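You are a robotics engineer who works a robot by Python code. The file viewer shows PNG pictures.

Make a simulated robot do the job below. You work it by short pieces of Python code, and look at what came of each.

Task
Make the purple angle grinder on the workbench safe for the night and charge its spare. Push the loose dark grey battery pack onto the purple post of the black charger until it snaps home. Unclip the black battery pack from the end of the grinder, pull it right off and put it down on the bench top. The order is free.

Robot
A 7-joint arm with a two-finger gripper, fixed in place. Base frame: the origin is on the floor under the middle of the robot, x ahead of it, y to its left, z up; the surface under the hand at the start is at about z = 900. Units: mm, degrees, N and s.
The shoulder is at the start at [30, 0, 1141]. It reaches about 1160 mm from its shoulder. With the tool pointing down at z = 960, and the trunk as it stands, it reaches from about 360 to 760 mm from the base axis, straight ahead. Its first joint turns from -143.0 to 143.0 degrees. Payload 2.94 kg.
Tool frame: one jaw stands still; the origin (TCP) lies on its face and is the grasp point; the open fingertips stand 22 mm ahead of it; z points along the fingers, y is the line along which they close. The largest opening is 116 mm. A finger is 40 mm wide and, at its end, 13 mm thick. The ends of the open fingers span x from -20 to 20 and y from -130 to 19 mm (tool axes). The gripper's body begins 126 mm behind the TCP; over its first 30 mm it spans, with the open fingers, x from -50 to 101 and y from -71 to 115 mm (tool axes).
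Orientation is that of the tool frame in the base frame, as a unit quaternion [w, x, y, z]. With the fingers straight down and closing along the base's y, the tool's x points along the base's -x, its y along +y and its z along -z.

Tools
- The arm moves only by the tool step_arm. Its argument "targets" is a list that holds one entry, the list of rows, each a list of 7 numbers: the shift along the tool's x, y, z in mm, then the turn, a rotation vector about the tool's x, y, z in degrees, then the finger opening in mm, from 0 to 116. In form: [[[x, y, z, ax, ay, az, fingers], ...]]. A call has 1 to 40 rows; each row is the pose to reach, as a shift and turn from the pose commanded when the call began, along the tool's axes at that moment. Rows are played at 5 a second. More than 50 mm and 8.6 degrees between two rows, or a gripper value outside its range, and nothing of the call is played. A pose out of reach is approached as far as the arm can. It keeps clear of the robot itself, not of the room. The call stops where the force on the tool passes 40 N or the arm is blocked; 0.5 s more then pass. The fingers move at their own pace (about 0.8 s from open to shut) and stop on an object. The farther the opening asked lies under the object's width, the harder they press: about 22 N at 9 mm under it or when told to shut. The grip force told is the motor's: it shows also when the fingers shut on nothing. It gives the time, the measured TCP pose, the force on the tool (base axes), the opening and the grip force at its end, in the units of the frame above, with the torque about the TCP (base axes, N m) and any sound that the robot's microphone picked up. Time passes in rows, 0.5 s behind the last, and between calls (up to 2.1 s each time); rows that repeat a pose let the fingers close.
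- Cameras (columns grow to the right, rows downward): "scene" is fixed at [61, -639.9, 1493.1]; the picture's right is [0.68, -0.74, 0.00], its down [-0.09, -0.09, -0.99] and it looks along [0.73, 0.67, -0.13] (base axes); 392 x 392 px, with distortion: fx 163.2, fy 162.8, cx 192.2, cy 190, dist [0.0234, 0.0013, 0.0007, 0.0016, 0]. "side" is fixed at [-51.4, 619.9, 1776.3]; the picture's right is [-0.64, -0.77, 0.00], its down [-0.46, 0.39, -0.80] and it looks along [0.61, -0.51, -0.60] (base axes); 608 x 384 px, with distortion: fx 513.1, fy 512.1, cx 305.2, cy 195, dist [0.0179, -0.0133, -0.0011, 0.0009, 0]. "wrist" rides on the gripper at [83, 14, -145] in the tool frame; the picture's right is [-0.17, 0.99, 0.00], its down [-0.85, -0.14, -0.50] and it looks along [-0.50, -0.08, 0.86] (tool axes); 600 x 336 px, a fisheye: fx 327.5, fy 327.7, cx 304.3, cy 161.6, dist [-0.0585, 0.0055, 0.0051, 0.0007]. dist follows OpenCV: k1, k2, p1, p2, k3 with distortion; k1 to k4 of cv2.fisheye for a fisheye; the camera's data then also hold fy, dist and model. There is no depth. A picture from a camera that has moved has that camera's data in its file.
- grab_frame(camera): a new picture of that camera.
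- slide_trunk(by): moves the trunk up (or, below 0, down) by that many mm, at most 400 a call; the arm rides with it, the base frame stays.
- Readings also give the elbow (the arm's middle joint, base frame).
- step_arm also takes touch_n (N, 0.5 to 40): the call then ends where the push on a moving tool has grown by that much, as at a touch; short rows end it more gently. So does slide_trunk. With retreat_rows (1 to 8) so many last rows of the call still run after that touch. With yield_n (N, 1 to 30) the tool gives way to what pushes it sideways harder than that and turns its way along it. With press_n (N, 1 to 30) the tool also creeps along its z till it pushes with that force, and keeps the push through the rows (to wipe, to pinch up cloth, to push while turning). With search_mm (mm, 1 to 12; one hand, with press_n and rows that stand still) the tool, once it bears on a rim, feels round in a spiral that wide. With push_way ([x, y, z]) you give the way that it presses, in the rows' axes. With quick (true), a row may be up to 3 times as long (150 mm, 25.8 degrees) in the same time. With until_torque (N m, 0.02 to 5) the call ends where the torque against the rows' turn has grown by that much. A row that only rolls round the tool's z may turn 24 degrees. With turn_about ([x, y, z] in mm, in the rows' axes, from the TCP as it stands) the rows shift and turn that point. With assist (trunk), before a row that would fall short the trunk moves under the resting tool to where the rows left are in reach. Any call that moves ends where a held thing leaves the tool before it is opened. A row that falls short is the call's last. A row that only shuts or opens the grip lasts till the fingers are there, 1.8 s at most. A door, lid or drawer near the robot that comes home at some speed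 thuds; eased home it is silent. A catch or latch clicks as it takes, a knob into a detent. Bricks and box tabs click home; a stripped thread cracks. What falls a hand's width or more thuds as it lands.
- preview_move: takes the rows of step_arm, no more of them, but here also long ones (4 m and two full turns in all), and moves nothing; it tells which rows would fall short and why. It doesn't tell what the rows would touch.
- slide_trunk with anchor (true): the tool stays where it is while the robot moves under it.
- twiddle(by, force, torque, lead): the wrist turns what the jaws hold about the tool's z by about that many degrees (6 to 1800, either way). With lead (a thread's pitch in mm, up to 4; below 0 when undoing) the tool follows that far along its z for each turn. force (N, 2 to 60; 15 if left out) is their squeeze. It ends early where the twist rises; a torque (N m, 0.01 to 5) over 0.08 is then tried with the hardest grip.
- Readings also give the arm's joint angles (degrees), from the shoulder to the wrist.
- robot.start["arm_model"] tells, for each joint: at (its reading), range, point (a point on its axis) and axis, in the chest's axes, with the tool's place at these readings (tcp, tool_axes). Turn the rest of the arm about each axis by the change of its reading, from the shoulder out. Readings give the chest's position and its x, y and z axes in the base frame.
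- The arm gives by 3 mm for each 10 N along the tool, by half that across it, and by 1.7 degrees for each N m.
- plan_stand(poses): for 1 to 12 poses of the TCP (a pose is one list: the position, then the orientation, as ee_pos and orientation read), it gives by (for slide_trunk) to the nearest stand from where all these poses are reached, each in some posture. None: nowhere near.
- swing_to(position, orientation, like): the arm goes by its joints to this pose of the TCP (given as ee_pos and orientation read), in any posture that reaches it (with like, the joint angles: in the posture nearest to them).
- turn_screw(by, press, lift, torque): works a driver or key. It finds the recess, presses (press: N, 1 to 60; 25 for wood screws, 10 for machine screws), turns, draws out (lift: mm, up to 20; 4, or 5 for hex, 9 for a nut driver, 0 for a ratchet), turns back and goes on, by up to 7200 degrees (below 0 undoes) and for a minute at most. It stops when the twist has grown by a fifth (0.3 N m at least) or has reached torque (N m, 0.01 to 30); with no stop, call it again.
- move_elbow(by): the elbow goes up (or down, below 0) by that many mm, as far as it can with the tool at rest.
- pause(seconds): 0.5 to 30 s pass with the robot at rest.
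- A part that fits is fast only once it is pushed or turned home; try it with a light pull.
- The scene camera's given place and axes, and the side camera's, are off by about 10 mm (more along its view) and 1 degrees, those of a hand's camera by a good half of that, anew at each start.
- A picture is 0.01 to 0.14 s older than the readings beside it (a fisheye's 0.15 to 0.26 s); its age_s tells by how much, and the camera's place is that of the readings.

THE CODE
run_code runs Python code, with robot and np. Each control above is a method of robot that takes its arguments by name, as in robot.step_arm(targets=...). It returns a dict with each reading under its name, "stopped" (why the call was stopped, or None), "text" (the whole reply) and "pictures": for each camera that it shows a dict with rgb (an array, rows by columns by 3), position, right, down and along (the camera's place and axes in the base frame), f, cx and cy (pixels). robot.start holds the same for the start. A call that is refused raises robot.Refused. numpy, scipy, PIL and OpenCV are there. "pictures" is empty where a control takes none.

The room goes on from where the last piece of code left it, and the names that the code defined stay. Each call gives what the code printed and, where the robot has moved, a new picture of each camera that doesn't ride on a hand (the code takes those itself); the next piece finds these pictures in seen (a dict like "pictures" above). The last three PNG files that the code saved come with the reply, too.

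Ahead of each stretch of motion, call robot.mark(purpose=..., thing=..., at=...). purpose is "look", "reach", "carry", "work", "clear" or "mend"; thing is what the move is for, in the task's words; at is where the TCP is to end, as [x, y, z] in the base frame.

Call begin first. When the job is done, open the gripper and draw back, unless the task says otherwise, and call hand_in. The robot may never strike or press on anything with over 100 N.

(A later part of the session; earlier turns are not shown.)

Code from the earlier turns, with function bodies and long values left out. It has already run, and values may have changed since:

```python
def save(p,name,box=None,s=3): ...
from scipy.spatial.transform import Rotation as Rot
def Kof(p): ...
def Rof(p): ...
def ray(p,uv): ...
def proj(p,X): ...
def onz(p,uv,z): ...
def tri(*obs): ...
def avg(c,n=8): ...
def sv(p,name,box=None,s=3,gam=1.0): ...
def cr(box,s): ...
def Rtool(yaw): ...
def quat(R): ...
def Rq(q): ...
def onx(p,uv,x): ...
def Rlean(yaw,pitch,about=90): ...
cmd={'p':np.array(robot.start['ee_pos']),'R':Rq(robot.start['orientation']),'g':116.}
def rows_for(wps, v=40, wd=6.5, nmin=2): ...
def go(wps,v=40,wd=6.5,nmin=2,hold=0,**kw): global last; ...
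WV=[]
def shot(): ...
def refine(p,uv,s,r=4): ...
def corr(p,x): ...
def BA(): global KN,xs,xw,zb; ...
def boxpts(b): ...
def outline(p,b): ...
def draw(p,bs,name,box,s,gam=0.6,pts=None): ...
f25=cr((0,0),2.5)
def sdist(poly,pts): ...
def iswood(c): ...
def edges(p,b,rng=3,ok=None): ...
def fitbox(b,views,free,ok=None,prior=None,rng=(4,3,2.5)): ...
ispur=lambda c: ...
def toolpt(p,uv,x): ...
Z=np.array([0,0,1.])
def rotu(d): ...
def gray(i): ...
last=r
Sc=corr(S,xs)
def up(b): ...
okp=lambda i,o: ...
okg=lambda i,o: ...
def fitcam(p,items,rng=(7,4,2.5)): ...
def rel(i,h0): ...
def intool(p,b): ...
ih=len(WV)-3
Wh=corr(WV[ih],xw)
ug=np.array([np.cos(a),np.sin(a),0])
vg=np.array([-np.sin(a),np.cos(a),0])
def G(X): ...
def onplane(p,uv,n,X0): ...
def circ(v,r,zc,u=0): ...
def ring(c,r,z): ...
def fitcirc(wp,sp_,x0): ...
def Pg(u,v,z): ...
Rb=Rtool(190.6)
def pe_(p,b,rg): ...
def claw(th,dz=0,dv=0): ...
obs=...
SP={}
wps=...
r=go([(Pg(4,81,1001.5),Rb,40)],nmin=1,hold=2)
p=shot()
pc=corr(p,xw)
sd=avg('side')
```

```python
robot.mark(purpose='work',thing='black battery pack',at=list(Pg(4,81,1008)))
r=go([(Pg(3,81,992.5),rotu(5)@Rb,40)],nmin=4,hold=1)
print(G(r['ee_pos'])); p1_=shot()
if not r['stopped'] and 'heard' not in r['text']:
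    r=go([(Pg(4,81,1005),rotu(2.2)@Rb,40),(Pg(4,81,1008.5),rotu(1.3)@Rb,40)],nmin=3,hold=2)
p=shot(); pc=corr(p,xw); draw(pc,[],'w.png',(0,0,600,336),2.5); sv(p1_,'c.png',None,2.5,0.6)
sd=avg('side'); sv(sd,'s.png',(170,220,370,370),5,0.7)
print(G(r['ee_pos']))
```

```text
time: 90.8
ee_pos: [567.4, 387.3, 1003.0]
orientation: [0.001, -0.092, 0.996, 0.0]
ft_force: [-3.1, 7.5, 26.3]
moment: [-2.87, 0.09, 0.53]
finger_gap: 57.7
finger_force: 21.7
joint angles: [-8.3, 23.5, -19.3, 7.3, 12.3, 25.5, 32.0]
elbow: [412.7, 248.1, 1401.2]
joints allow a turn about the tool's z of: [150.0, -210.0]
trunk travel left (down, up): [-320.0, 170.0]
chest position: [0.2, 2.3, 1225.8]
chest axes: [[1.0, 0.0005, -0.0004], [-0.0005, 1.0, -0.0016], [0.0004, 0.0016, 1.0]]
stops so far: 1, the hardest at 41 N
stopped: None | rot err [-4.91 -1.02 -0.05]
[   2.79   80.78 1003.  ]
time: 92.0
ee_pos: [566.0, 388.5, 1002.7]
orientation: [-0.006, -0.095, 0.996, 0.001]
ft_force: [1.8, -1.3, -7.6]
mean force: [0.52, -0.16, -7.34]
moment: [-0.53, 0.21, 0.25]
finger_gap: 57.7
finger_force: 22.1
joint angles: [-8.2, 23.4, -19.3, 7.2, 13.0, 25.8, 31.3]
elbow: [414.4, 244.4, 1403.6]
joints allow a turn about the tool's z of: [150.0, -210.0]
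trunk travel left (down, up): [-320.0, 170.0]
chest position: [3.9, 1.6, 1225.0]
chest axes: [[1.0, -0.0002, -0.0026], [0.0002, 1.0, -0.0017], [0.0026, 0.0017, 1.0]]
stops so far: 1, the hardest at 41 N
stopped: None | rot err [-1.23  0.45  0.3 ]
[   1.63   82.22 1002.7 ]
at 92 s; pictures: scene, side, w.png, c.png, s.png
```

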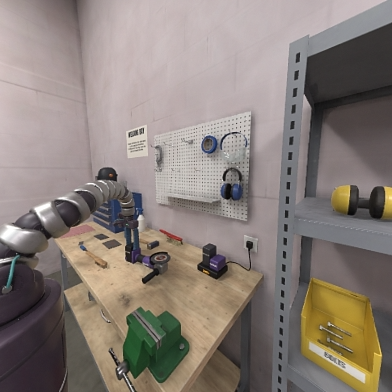

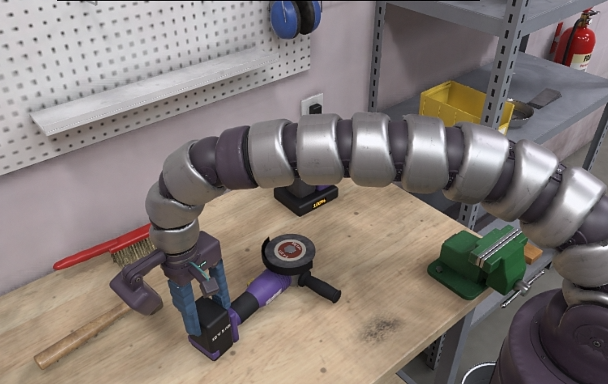

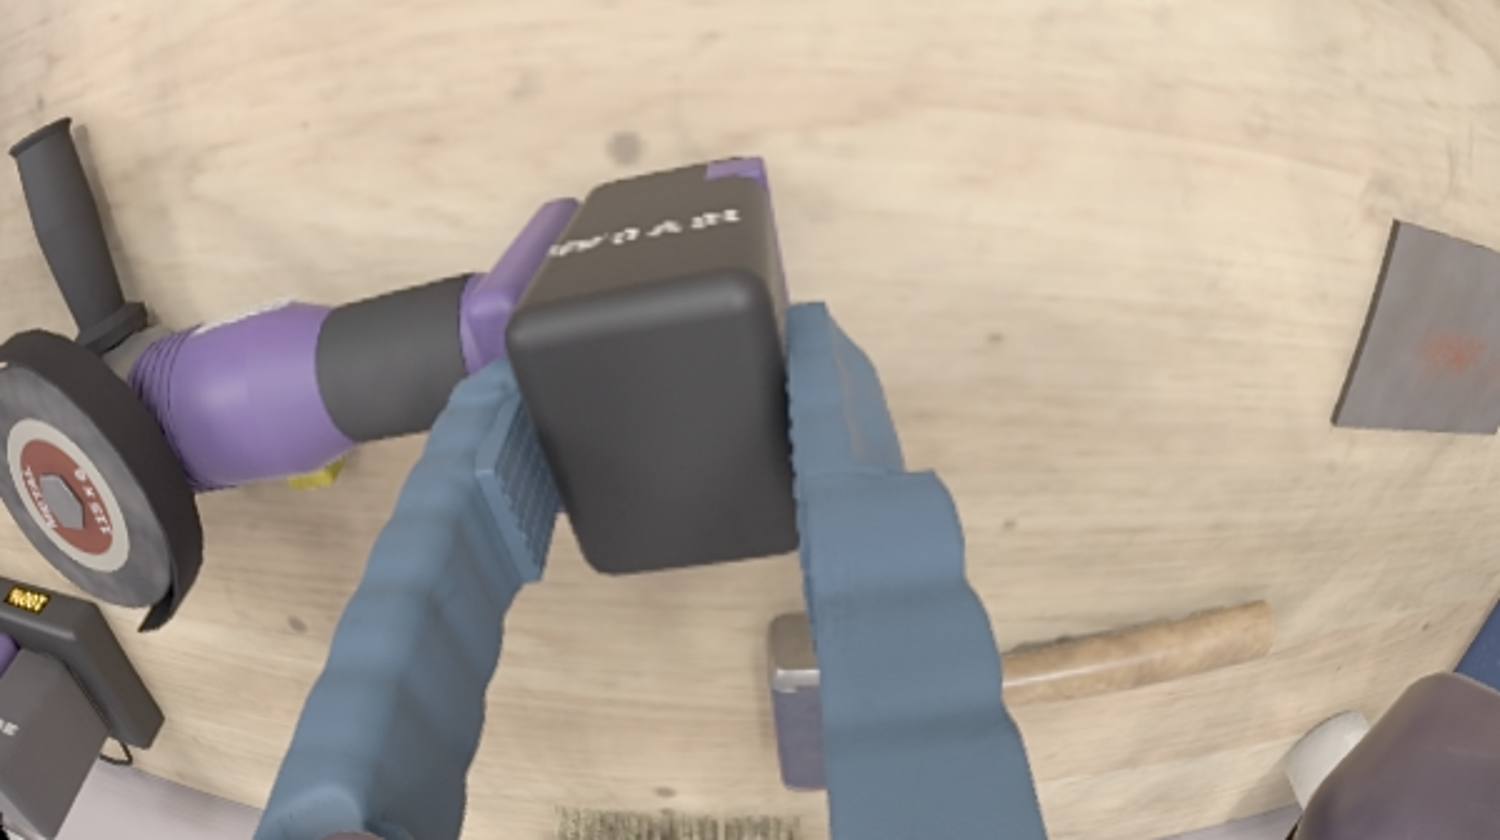

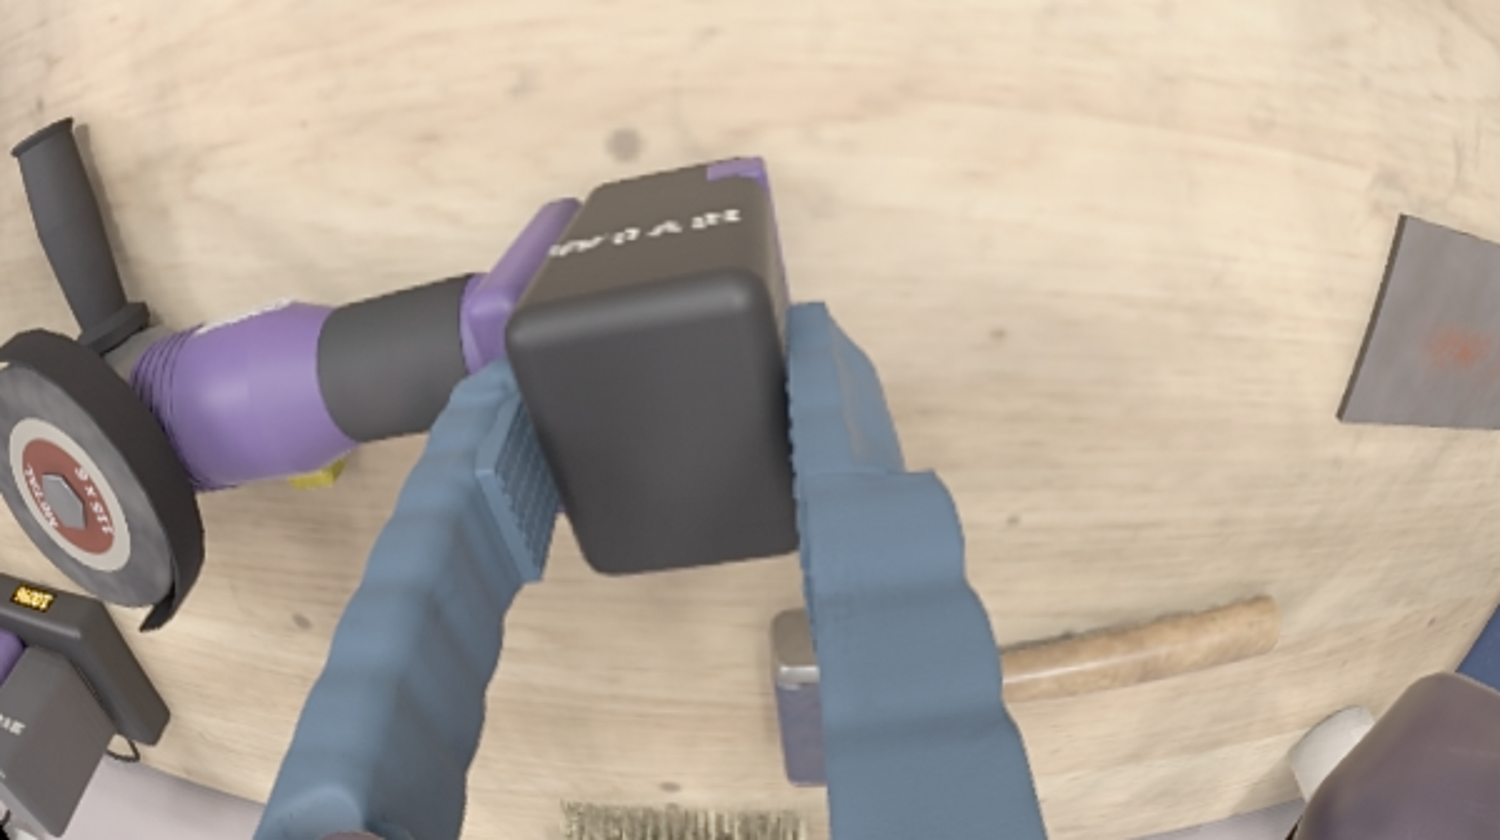

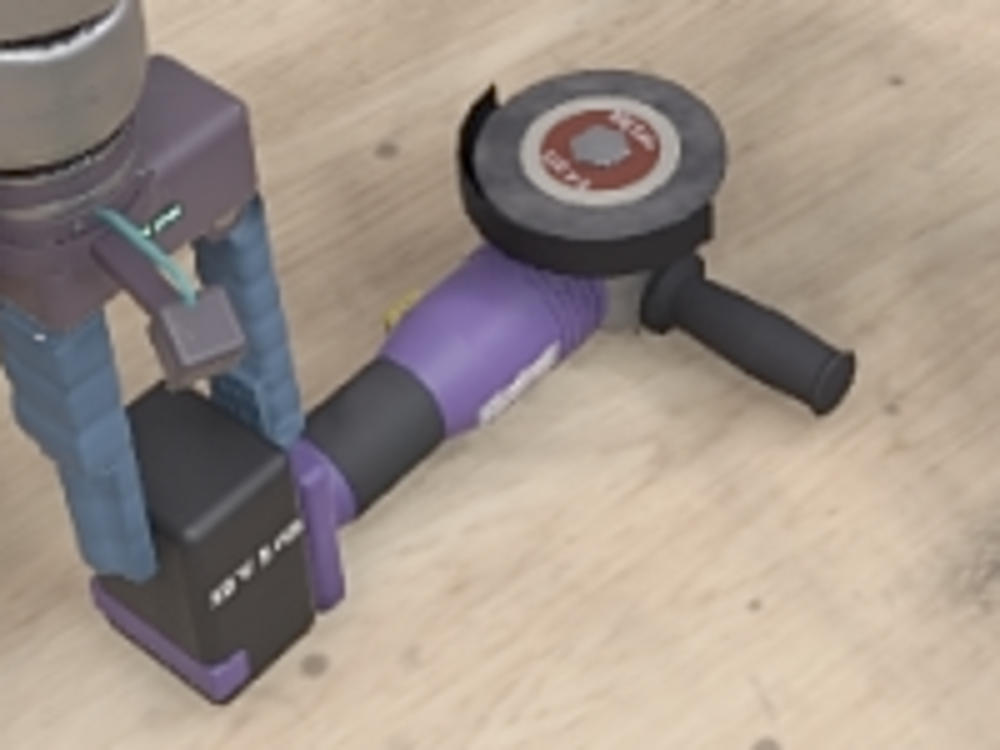

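```python
def rotv(d): return Rot.from_rotvec(np.radians(d)*vg).as_matrix()
piv=Pg(-13,15,985); t0=Pg(3.5,81,1002.8)
def claw2(f):
    Rd=rotv(-10*f)@rotu(3.5*f); return (piv+Rd@(t0-piv)-5.3*Z, rotv(-2.2)@rotu(4.6)@Rd@Rb,40)
robot.mark(purpose='work',thing='black battery pack',at=list(claw2(1)[0]))
r=go([claw2(0),claw2(1)],v=3,wd=2,hold=2)
p=shot(); pc=corr(p,xw); draw(pc,[],'w.png',(0,0,600,336),2.5)
sd=avg('side'); sv(sd,'s.png',(170,220,370,370),5,0.7)
print(G(r['ee_pos']),G(cmd['p']))
```

```text
time: 94.8
ee_pos: [563.2, 385.7, 1010.4]
orientation: [0.102, -0.09, 0.989, 0.057]
ft_force: [-0.7, 0.9, 18.7]
mean force: [-1.29, 0.76, 18.4]
moment: [-1.39, 0.04, -0.19]
finger_gap: 57.9
finger_force: 21.2
joint angles: [-8.4, 17.3, -23.6, 15.9, 33.3, 15.1, 19.7]
elbow: [350.0, 252.7, 1445.7]
joints allow a turn about the tool's z of: [150.0, -190.0]
trunk travel left (down, up): [-320.0, 170.0]
chest position: [0.1, 2.2, 1226.2]
chest axes: [[1.0, -0.0001, -0.001], [0.0001, 1.0, -0.0013], [0.001, 0.0013, 1.0]]
heard: pop
stops so far: 1, the hardest at 41 N
stopped: None | rot err [-2.53 -0.5  -0.54]
[  -1.63   79.97 1010.4 ] [  -0.54   79.79 1004.03]
at 95 s; pictures: scene, side, w.png, s.png
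```

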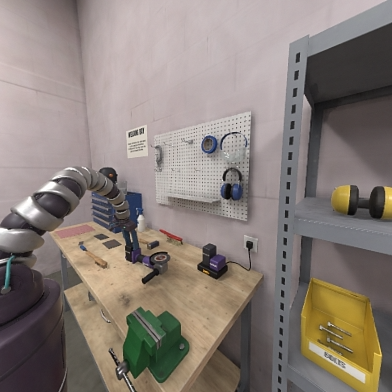

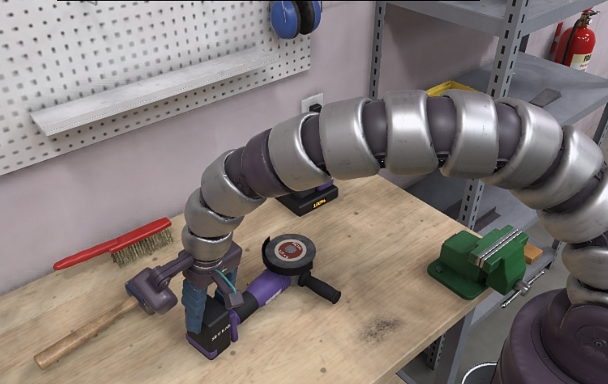

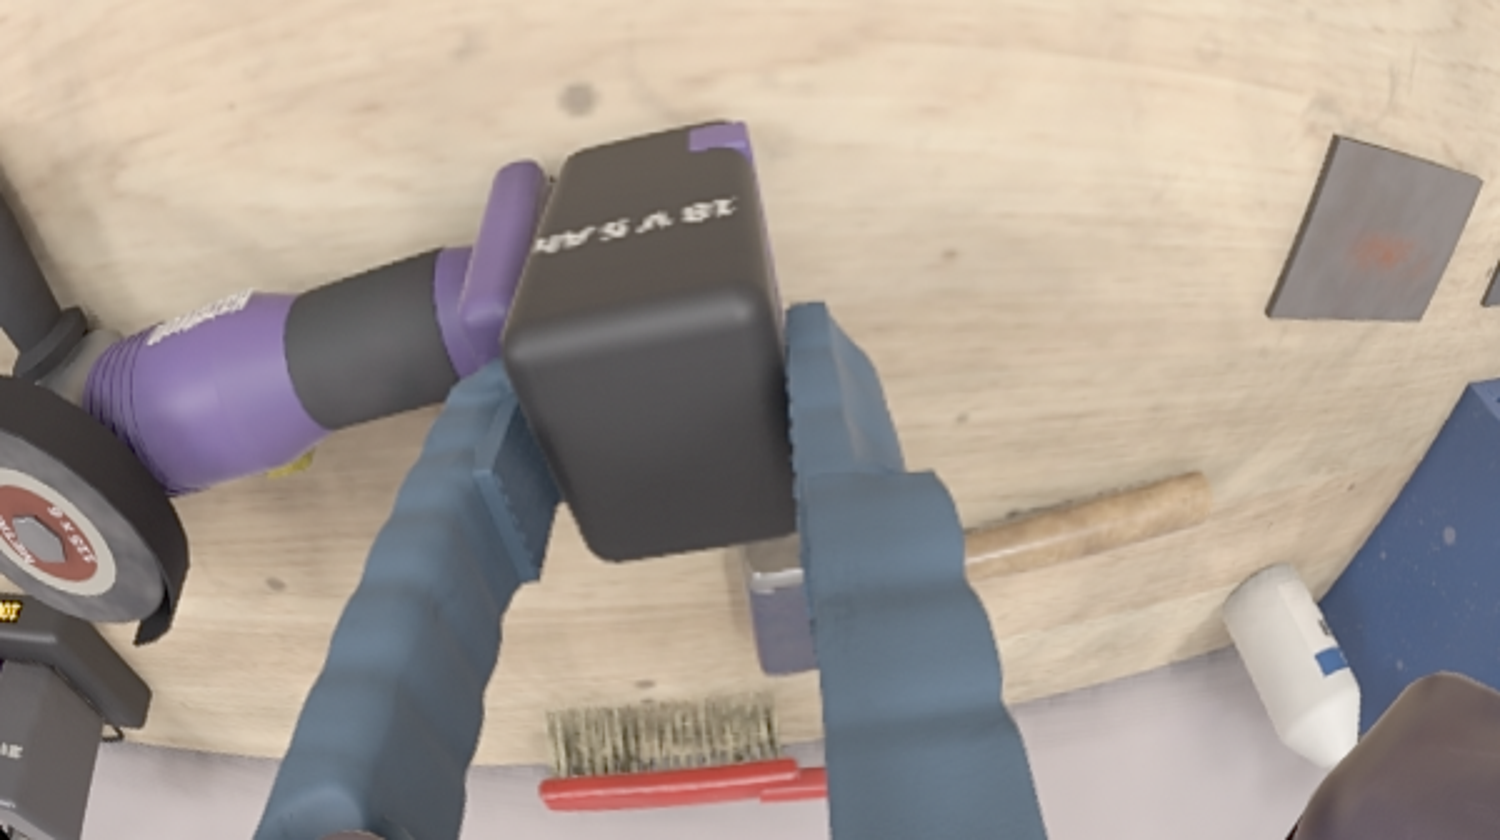

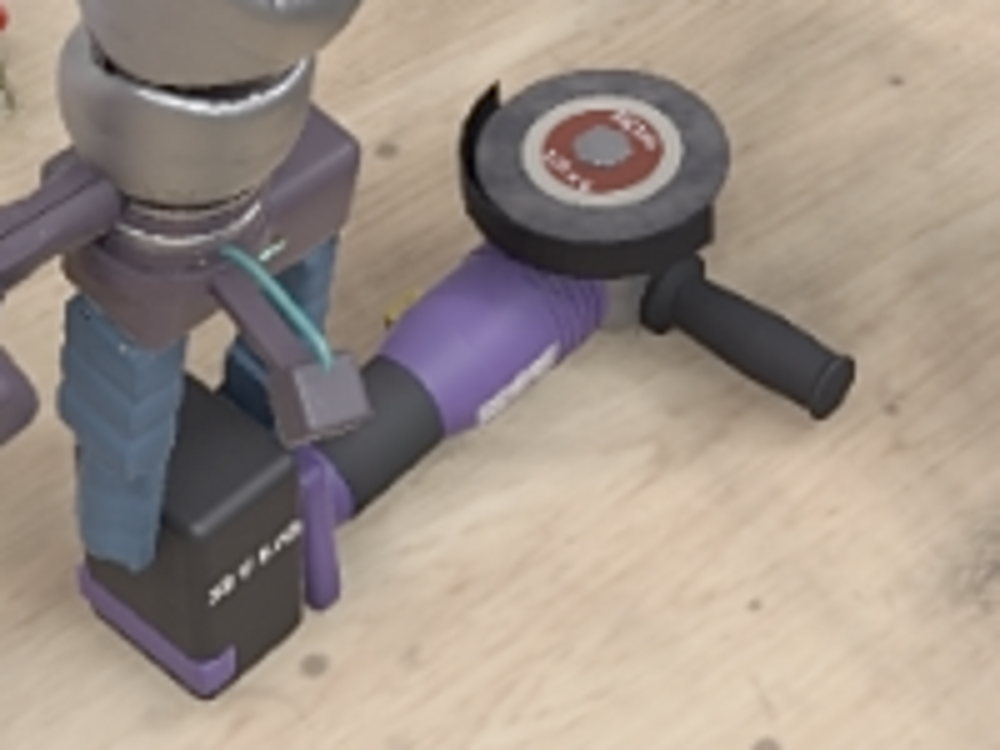

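```python
Sn=corr(sd,xs)
c=Pg(5,56,0); h=np.array([c[0],c[1],903,10.6,73.5,57.5,107.5,8,0,0.]); rv=5*ug-4*vg; h[8:]=rv[:2]
okb=lambda i,o:iswood(o) and i.max()<70 and abs(i[2]-i[1])<10 and i[2]-i[0]<8
h,E=fitbox(h,[pc,Sn],[0,1,2,3,8,9],ok=okb,rng=(7,4,2.5))
hw,_=fitbox(h,[pc],[0,1,2,3,8,9],ok=okb,rng=(3,2.5))
q=corr(WV[-2],xw); c=Pg(4,52,0); h0,_=fitbox([c[0],c[1],898,10.6,73.5,57.5,107.5,8,0,0.],[q],[0,1,2,3,8,9],ok=okb,rng=(7,4,2.5))
for b in (h,hw,h0): print(G(b[:3]),b[3],np.r_[b[8:],0]@ug,np.r_[b[8:],0]@vg)
draw(pc,[hw],'w.png',(150,20,350,240),5,pts=E[0]); draw(Sn,[h],'s.png',(175,285,255,365),12,pts=E[1])
```

```text
[568.9  362.24 905.45  10.86  73.5   57.5  107.5    8.     3.61  -4.51] n [67, 14] med 0.11
[569.45 362.19 904.92  11.11  73.5   57.5  107.5    8.     3.86  -3.91] n [67] med 0.1
[570.26 360.54 899.56  11.82  73.5   57.5  107.5    8.     0.28   1.08] n [63] med 0.08
[ -0.31  55.87 905.45] 10.863354467348291 2.7299881591630926 -5.094864140722637
[  0.23  55.72 904.92] 11.114530240167172 3.0834842692409272 -4.545677199040727
[  0.73  53.95 899.56] 11.819829066878755 0.4718700606104359 1.00800662268808
at 95 s; pictures: w.png, s.png
```

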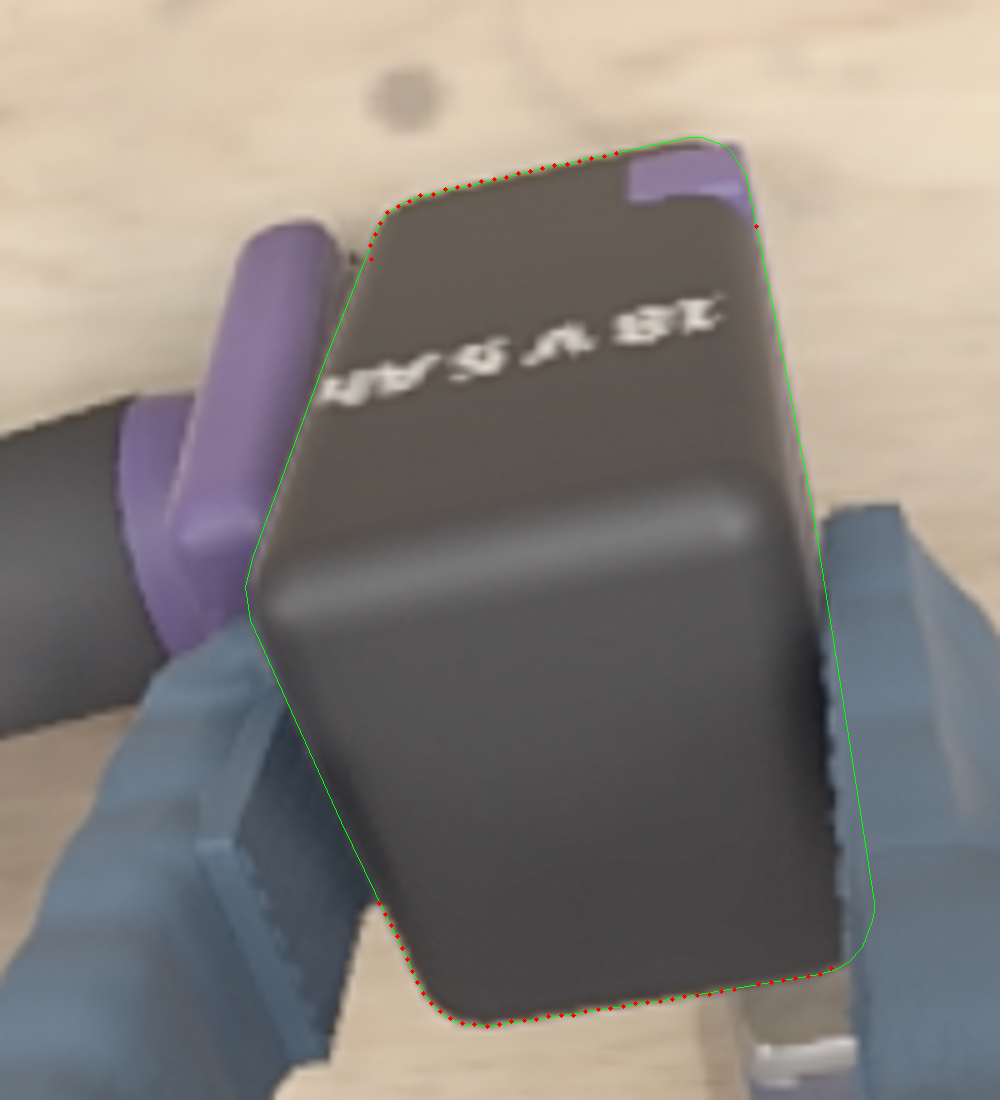

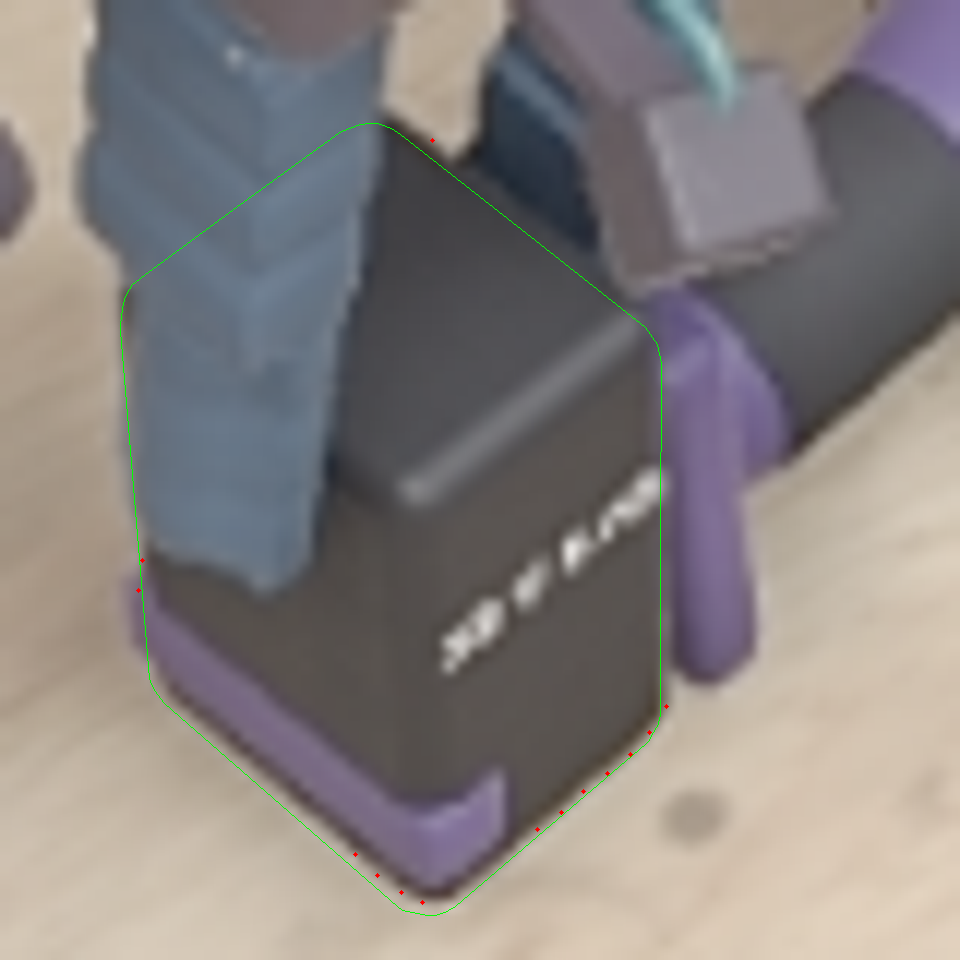

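```python
ee=np.array(last['ee_pos']); Rm=Rq(last['orientation']); cen=np.array([hw[0],hw[1],hw[2]+53.75])
D=rotv(5.0)@rotu(-2.7); Rl=D@Rm; tgt=Pg(-15,140,899.3+53.75)+D@(ee-cen); print(tgt,G(tgt))
wps=[(ee+24*Z+6*vg,Rm,40),(tgt+28*Z-25*vg,Rl,40),(tgt+8*Z,Rl,40)]
print(robot.preview_move(targets=[rows_for(wps+[(tgt,Rl,40),(tgt+70*Z,Rl,80)],v=16,wd=4)])['text'])
robot.mark(purpose='carry',thing='black battery pack',at=list(tgt))
r=go(wps,v=16,wd=4,hold=2)
p=shot(); pc=corr(p,xw); draw(pc,[],'w.png',(0,0,600,336),2.5)
c=Pg(-15,140,0); h2,_=fitbox([c[0],c[1],904,11,73.5,57.5,107.5,8,0,0.],[pc],[0,1,2,3,8,9],ok=okb,rng=(7,4,2.5))
```

```text
[ 536.77  468.96 1003.55] [ -12.45  166.66 1003.55]
every row is in reach
time: 97.7
ee_pos: [536.3, 472.0, 1009.1]
orientation: [0.062, -0.09, 0.994, 0.03]
ft_force: [0.2, 0.3, -6.0]
mean force: [0.13, 0.0, -6.18]
moment: [0.18, 0.02, -0.03]
finger_gap: 57.9
finger_force: 21.7
joint angles: [-11.0, 22.4, -23.3, 8.0, 14.0, 22.4, 41.5]
elbow: [364.8, 289.6, 1404.4]
joints allow a turn about the tool's z of: [130.0, -220.0]
trunk travel left (down, up): [-320.0, 170.0]
chest position: [1.5, 3.6, 1225.9]
chest axes: [[1.0, 0.0, -0.0022], [0.0, 1.0, -0.0021], [0.0022, 0.0021, 1.0]]
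stops so far: 1, the hardest at 41 N
stopped: None | rot err [ 0.05 -0.12 -0.22]
[537.83 444.68 904.75  10.48  73.5   57.5  107.5    8.     0.33   0.75] n [98] med 0.11
at 98 s; pictures: scene, side, w.png
```

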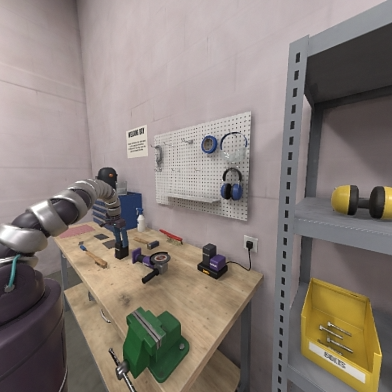

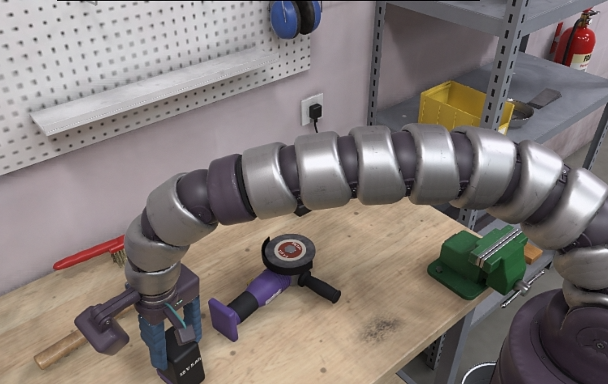

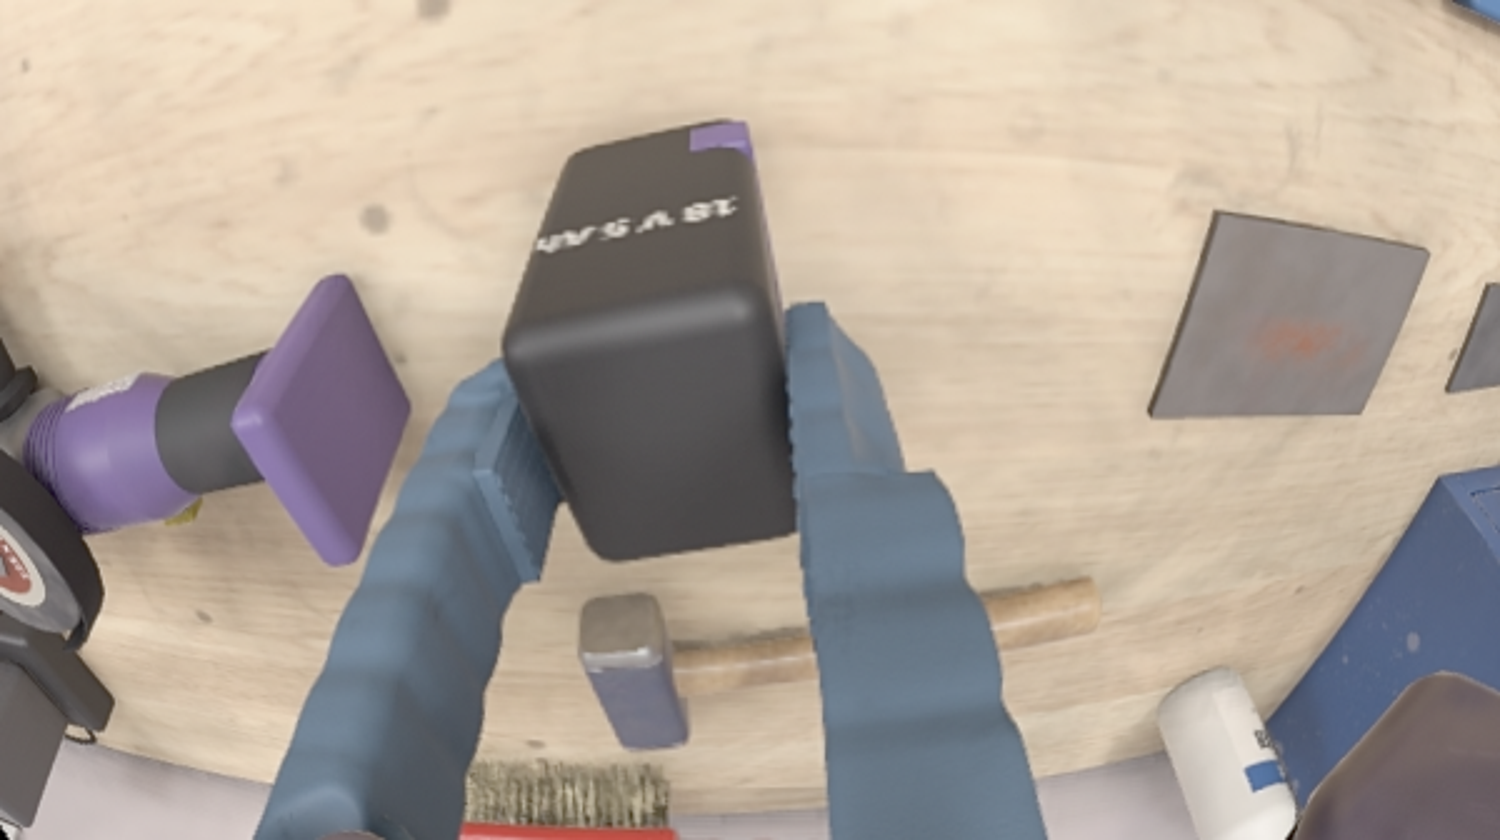

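```python
r=go([(tgt-0.5*Z,Rl,40)],v=3,hold=2)
if r['mean force'][2]>-3:
    out=np.array([505,400,1150.])
    robot.mark(purpose='clear',thing='black battery pack',at=list(out))
    r=go([(tgt+1*vg,Rl,70),(tgt+4*vg+4*Z,Rl,78)],v=3,nmin=3)
    r=go([(tgt+4*vg+60*Z,Rl,90),(out,Rl,100)],v=30)
p=shot(); pc=corr(p,xw); draw(pc,[],'w.png',(0,0,600,336),2.5)
sd=avg('side'); sv(sd,'s.png',None,2.5,0.8); sc=avg('scene'); sv(sc,'c.png',(70,215,260,300),7,0.8)
```

```text
time: 98.9
ee_pos: [533.7, 471.2, 1004.1]
orientation: [0.065, -0.09, 0.993, 0.027]
ft_force: [-1.2, 2.3, 2.3]
mean force: [-1.26, 2.53, 1.76]
moment: [-0.03, -0.19, 0.05]
finger_gap: 57.9
finger_force: 21.9
joint angles: [-11.2, 22.5, -23.4, 8.1, 13.4, 22.1, 41.8]
elbow: [361.3, 291.4, 1404.2]
joints allow a turn about the tool's z of: [130.0, -220.0]
trunk travel left (down, up): [-320.0, 170.0]
chest position: [1.9, 2.3, 1226.1]
chest axes: [[1.0, 0.0002, -0.0016], [-0.0002, 1.0, -0.0018], [0.0016, 0.0018, 1.0]]
stops so far: 1, the hardest at 41 N
stopped: None | rot err [-0.26 -0.5  -0.24]
time: 99.9
ee_pos: [535.5, 474.3, 1005.2]
orientation: [0.063, -0.089, 0.994, 0.027]
ft_force: [-0.1, 0.2, -0.1]
moment: [0.0, 0.01, -0.02]
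finger_gap: 77.8
finger_force: 0.1
joint angles: [-11.5, 22.8, -23.2, 7.7, 12.7, 22.5, 42.3]
elbow: [364.4, 291.4, 1400.3]
joints allow a turn about the tool's z of: [130.0, -220.0]
trunk travel left (down, up): [-320.0, 170.0]
chest position: [2.3, 2.0, 1226.1]
chest axes: [[1.0, -0.0001, -0.0019], [0.0001, 1.0, -0.0017], [0.0019, 0.0017, 1.0]]
stops so far: 1, the hardest at 41 N
stopped: None | rot err [-0.27 -0.26 -0.36]
time: 102.0
ee_pos: [503.4, 401.4, 1147.3]
orientation: [0.063, -0.093, 0.993, 0.029]
ft_force: [-0.6, -0.3, 0.6]
moment: [-0.03, 0.01, 0.01]
finger_gap: 98.6
finger_force: 0.0
joint angles: [-11.1, 12.8, -22.7, 14.0, 34.2, 23.4, 24.7]
elbow: [293.2, 256.5, 1533.7]
joints allow a turn about the tool's z of: [140.0, -200.0]
trunk travel left (down, up): [-320.0, 170.0]
chest position: [2.2, 1.5, 1225.3]
chest axes: [[1.0, -0.0001, -0.0016], [0.0001, 1.0, -0.0014], [0.0016, 0.0014, 1.0]]
stops so far: 1, the hardest at 41 N
stopped: None | rot err [-0.07 -0.26  0.12]
at 102 s; pictures: scene, side, w.png, s.png, c.png
```

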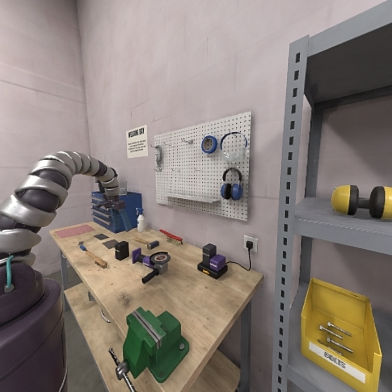

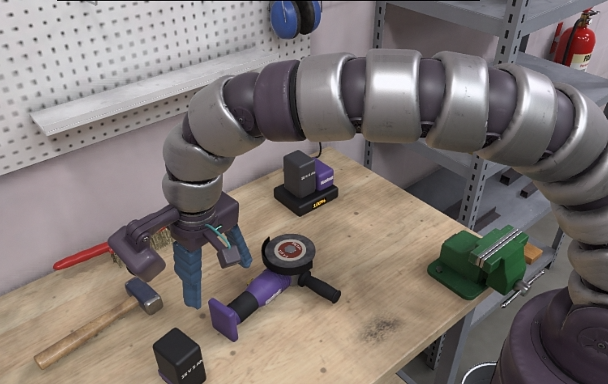

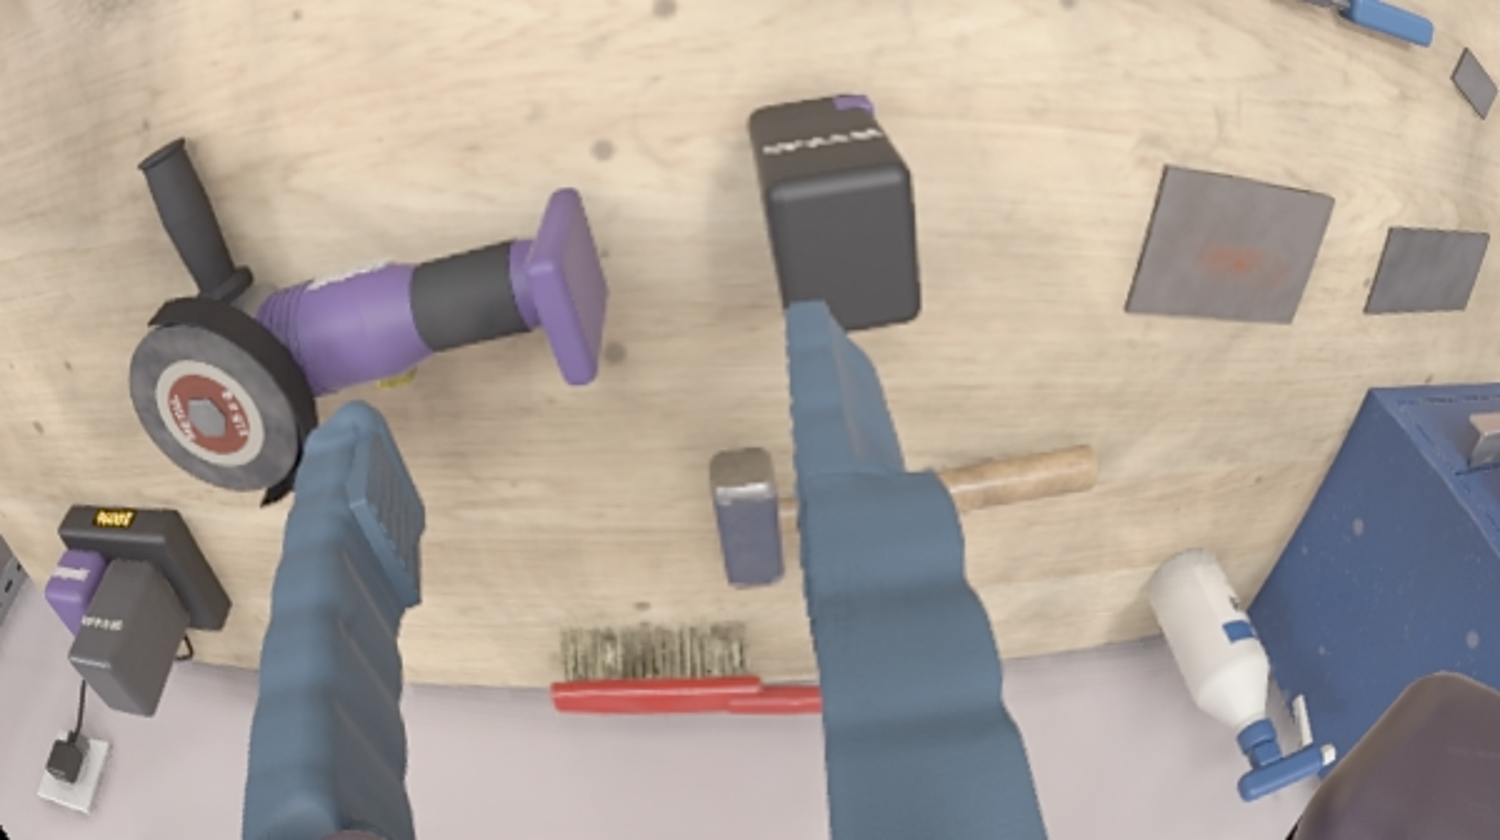

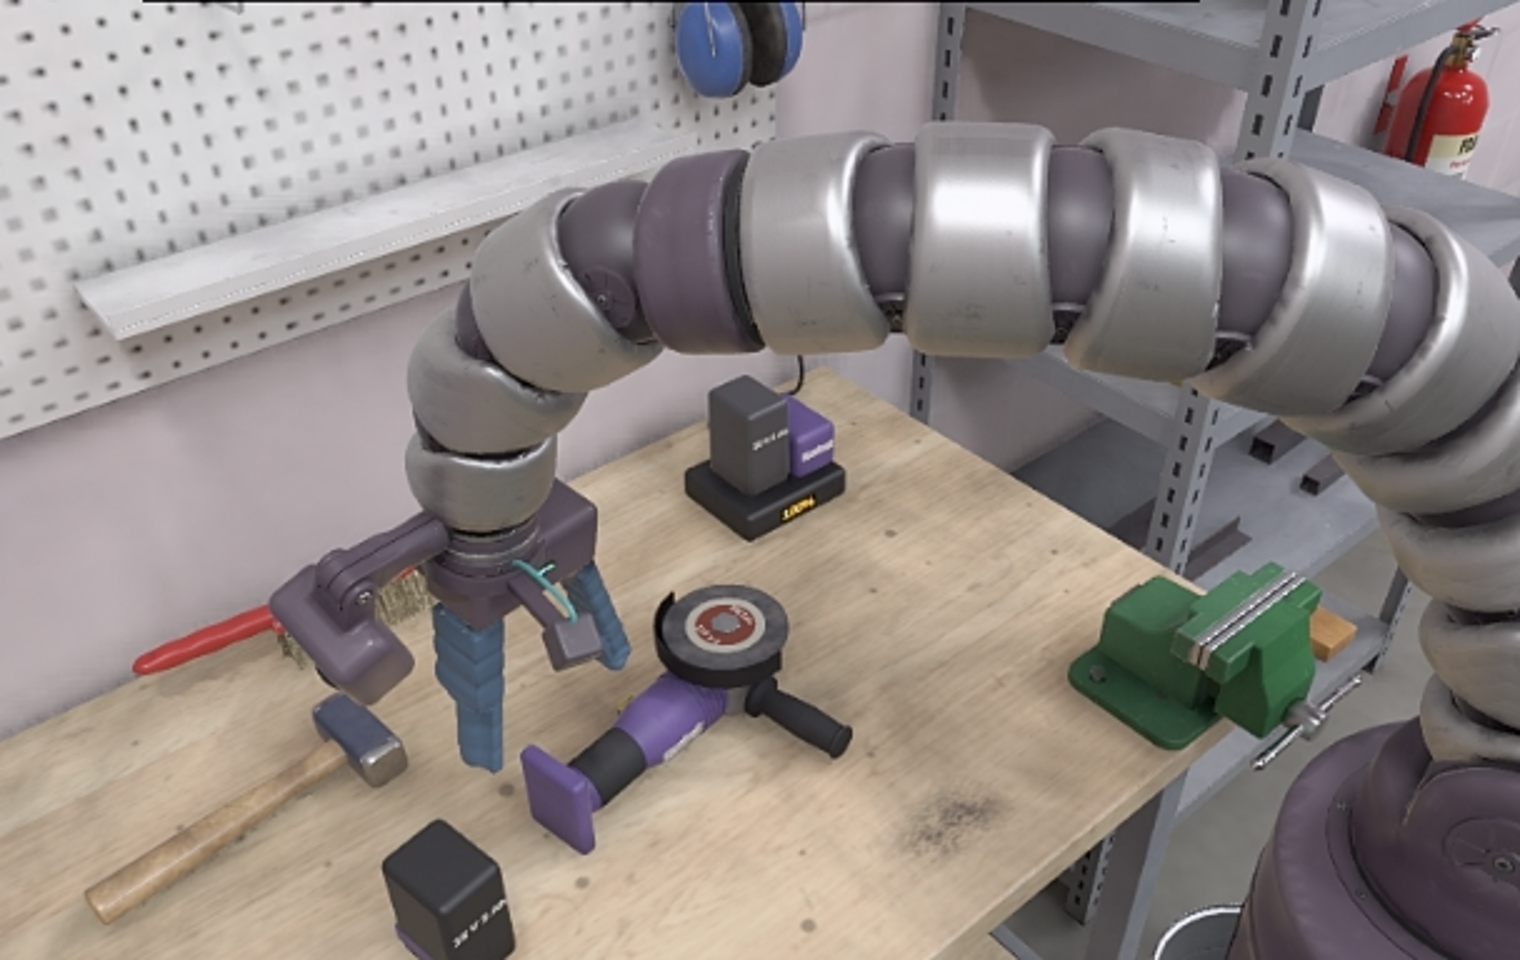

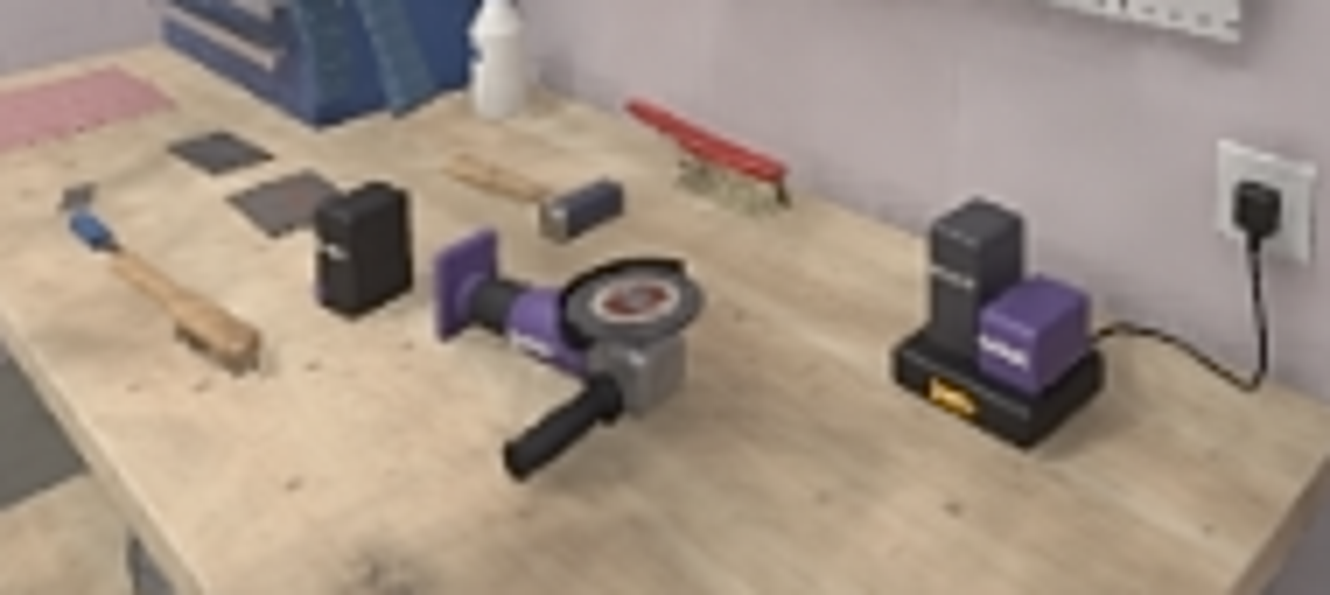

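```python
a0=onz(Sc,f25(750,611),981); a1=onz(Sc,f25(725,623),981); h0_=onz(Sc,f25(865,729),931); h1_=onz(Sc,f25(841,740),931)
print('disc moved',np.linalg.norm(a1-a0),'handle moved',np.linalg.norm(h1_-h0_))
```

```text
disc moved 27.54225343012057 handle moved 25.04325909893563
at 102 s; pictures: none, as the robot has not moved
```

Request:
hand_in()

```text
Handed in.
```

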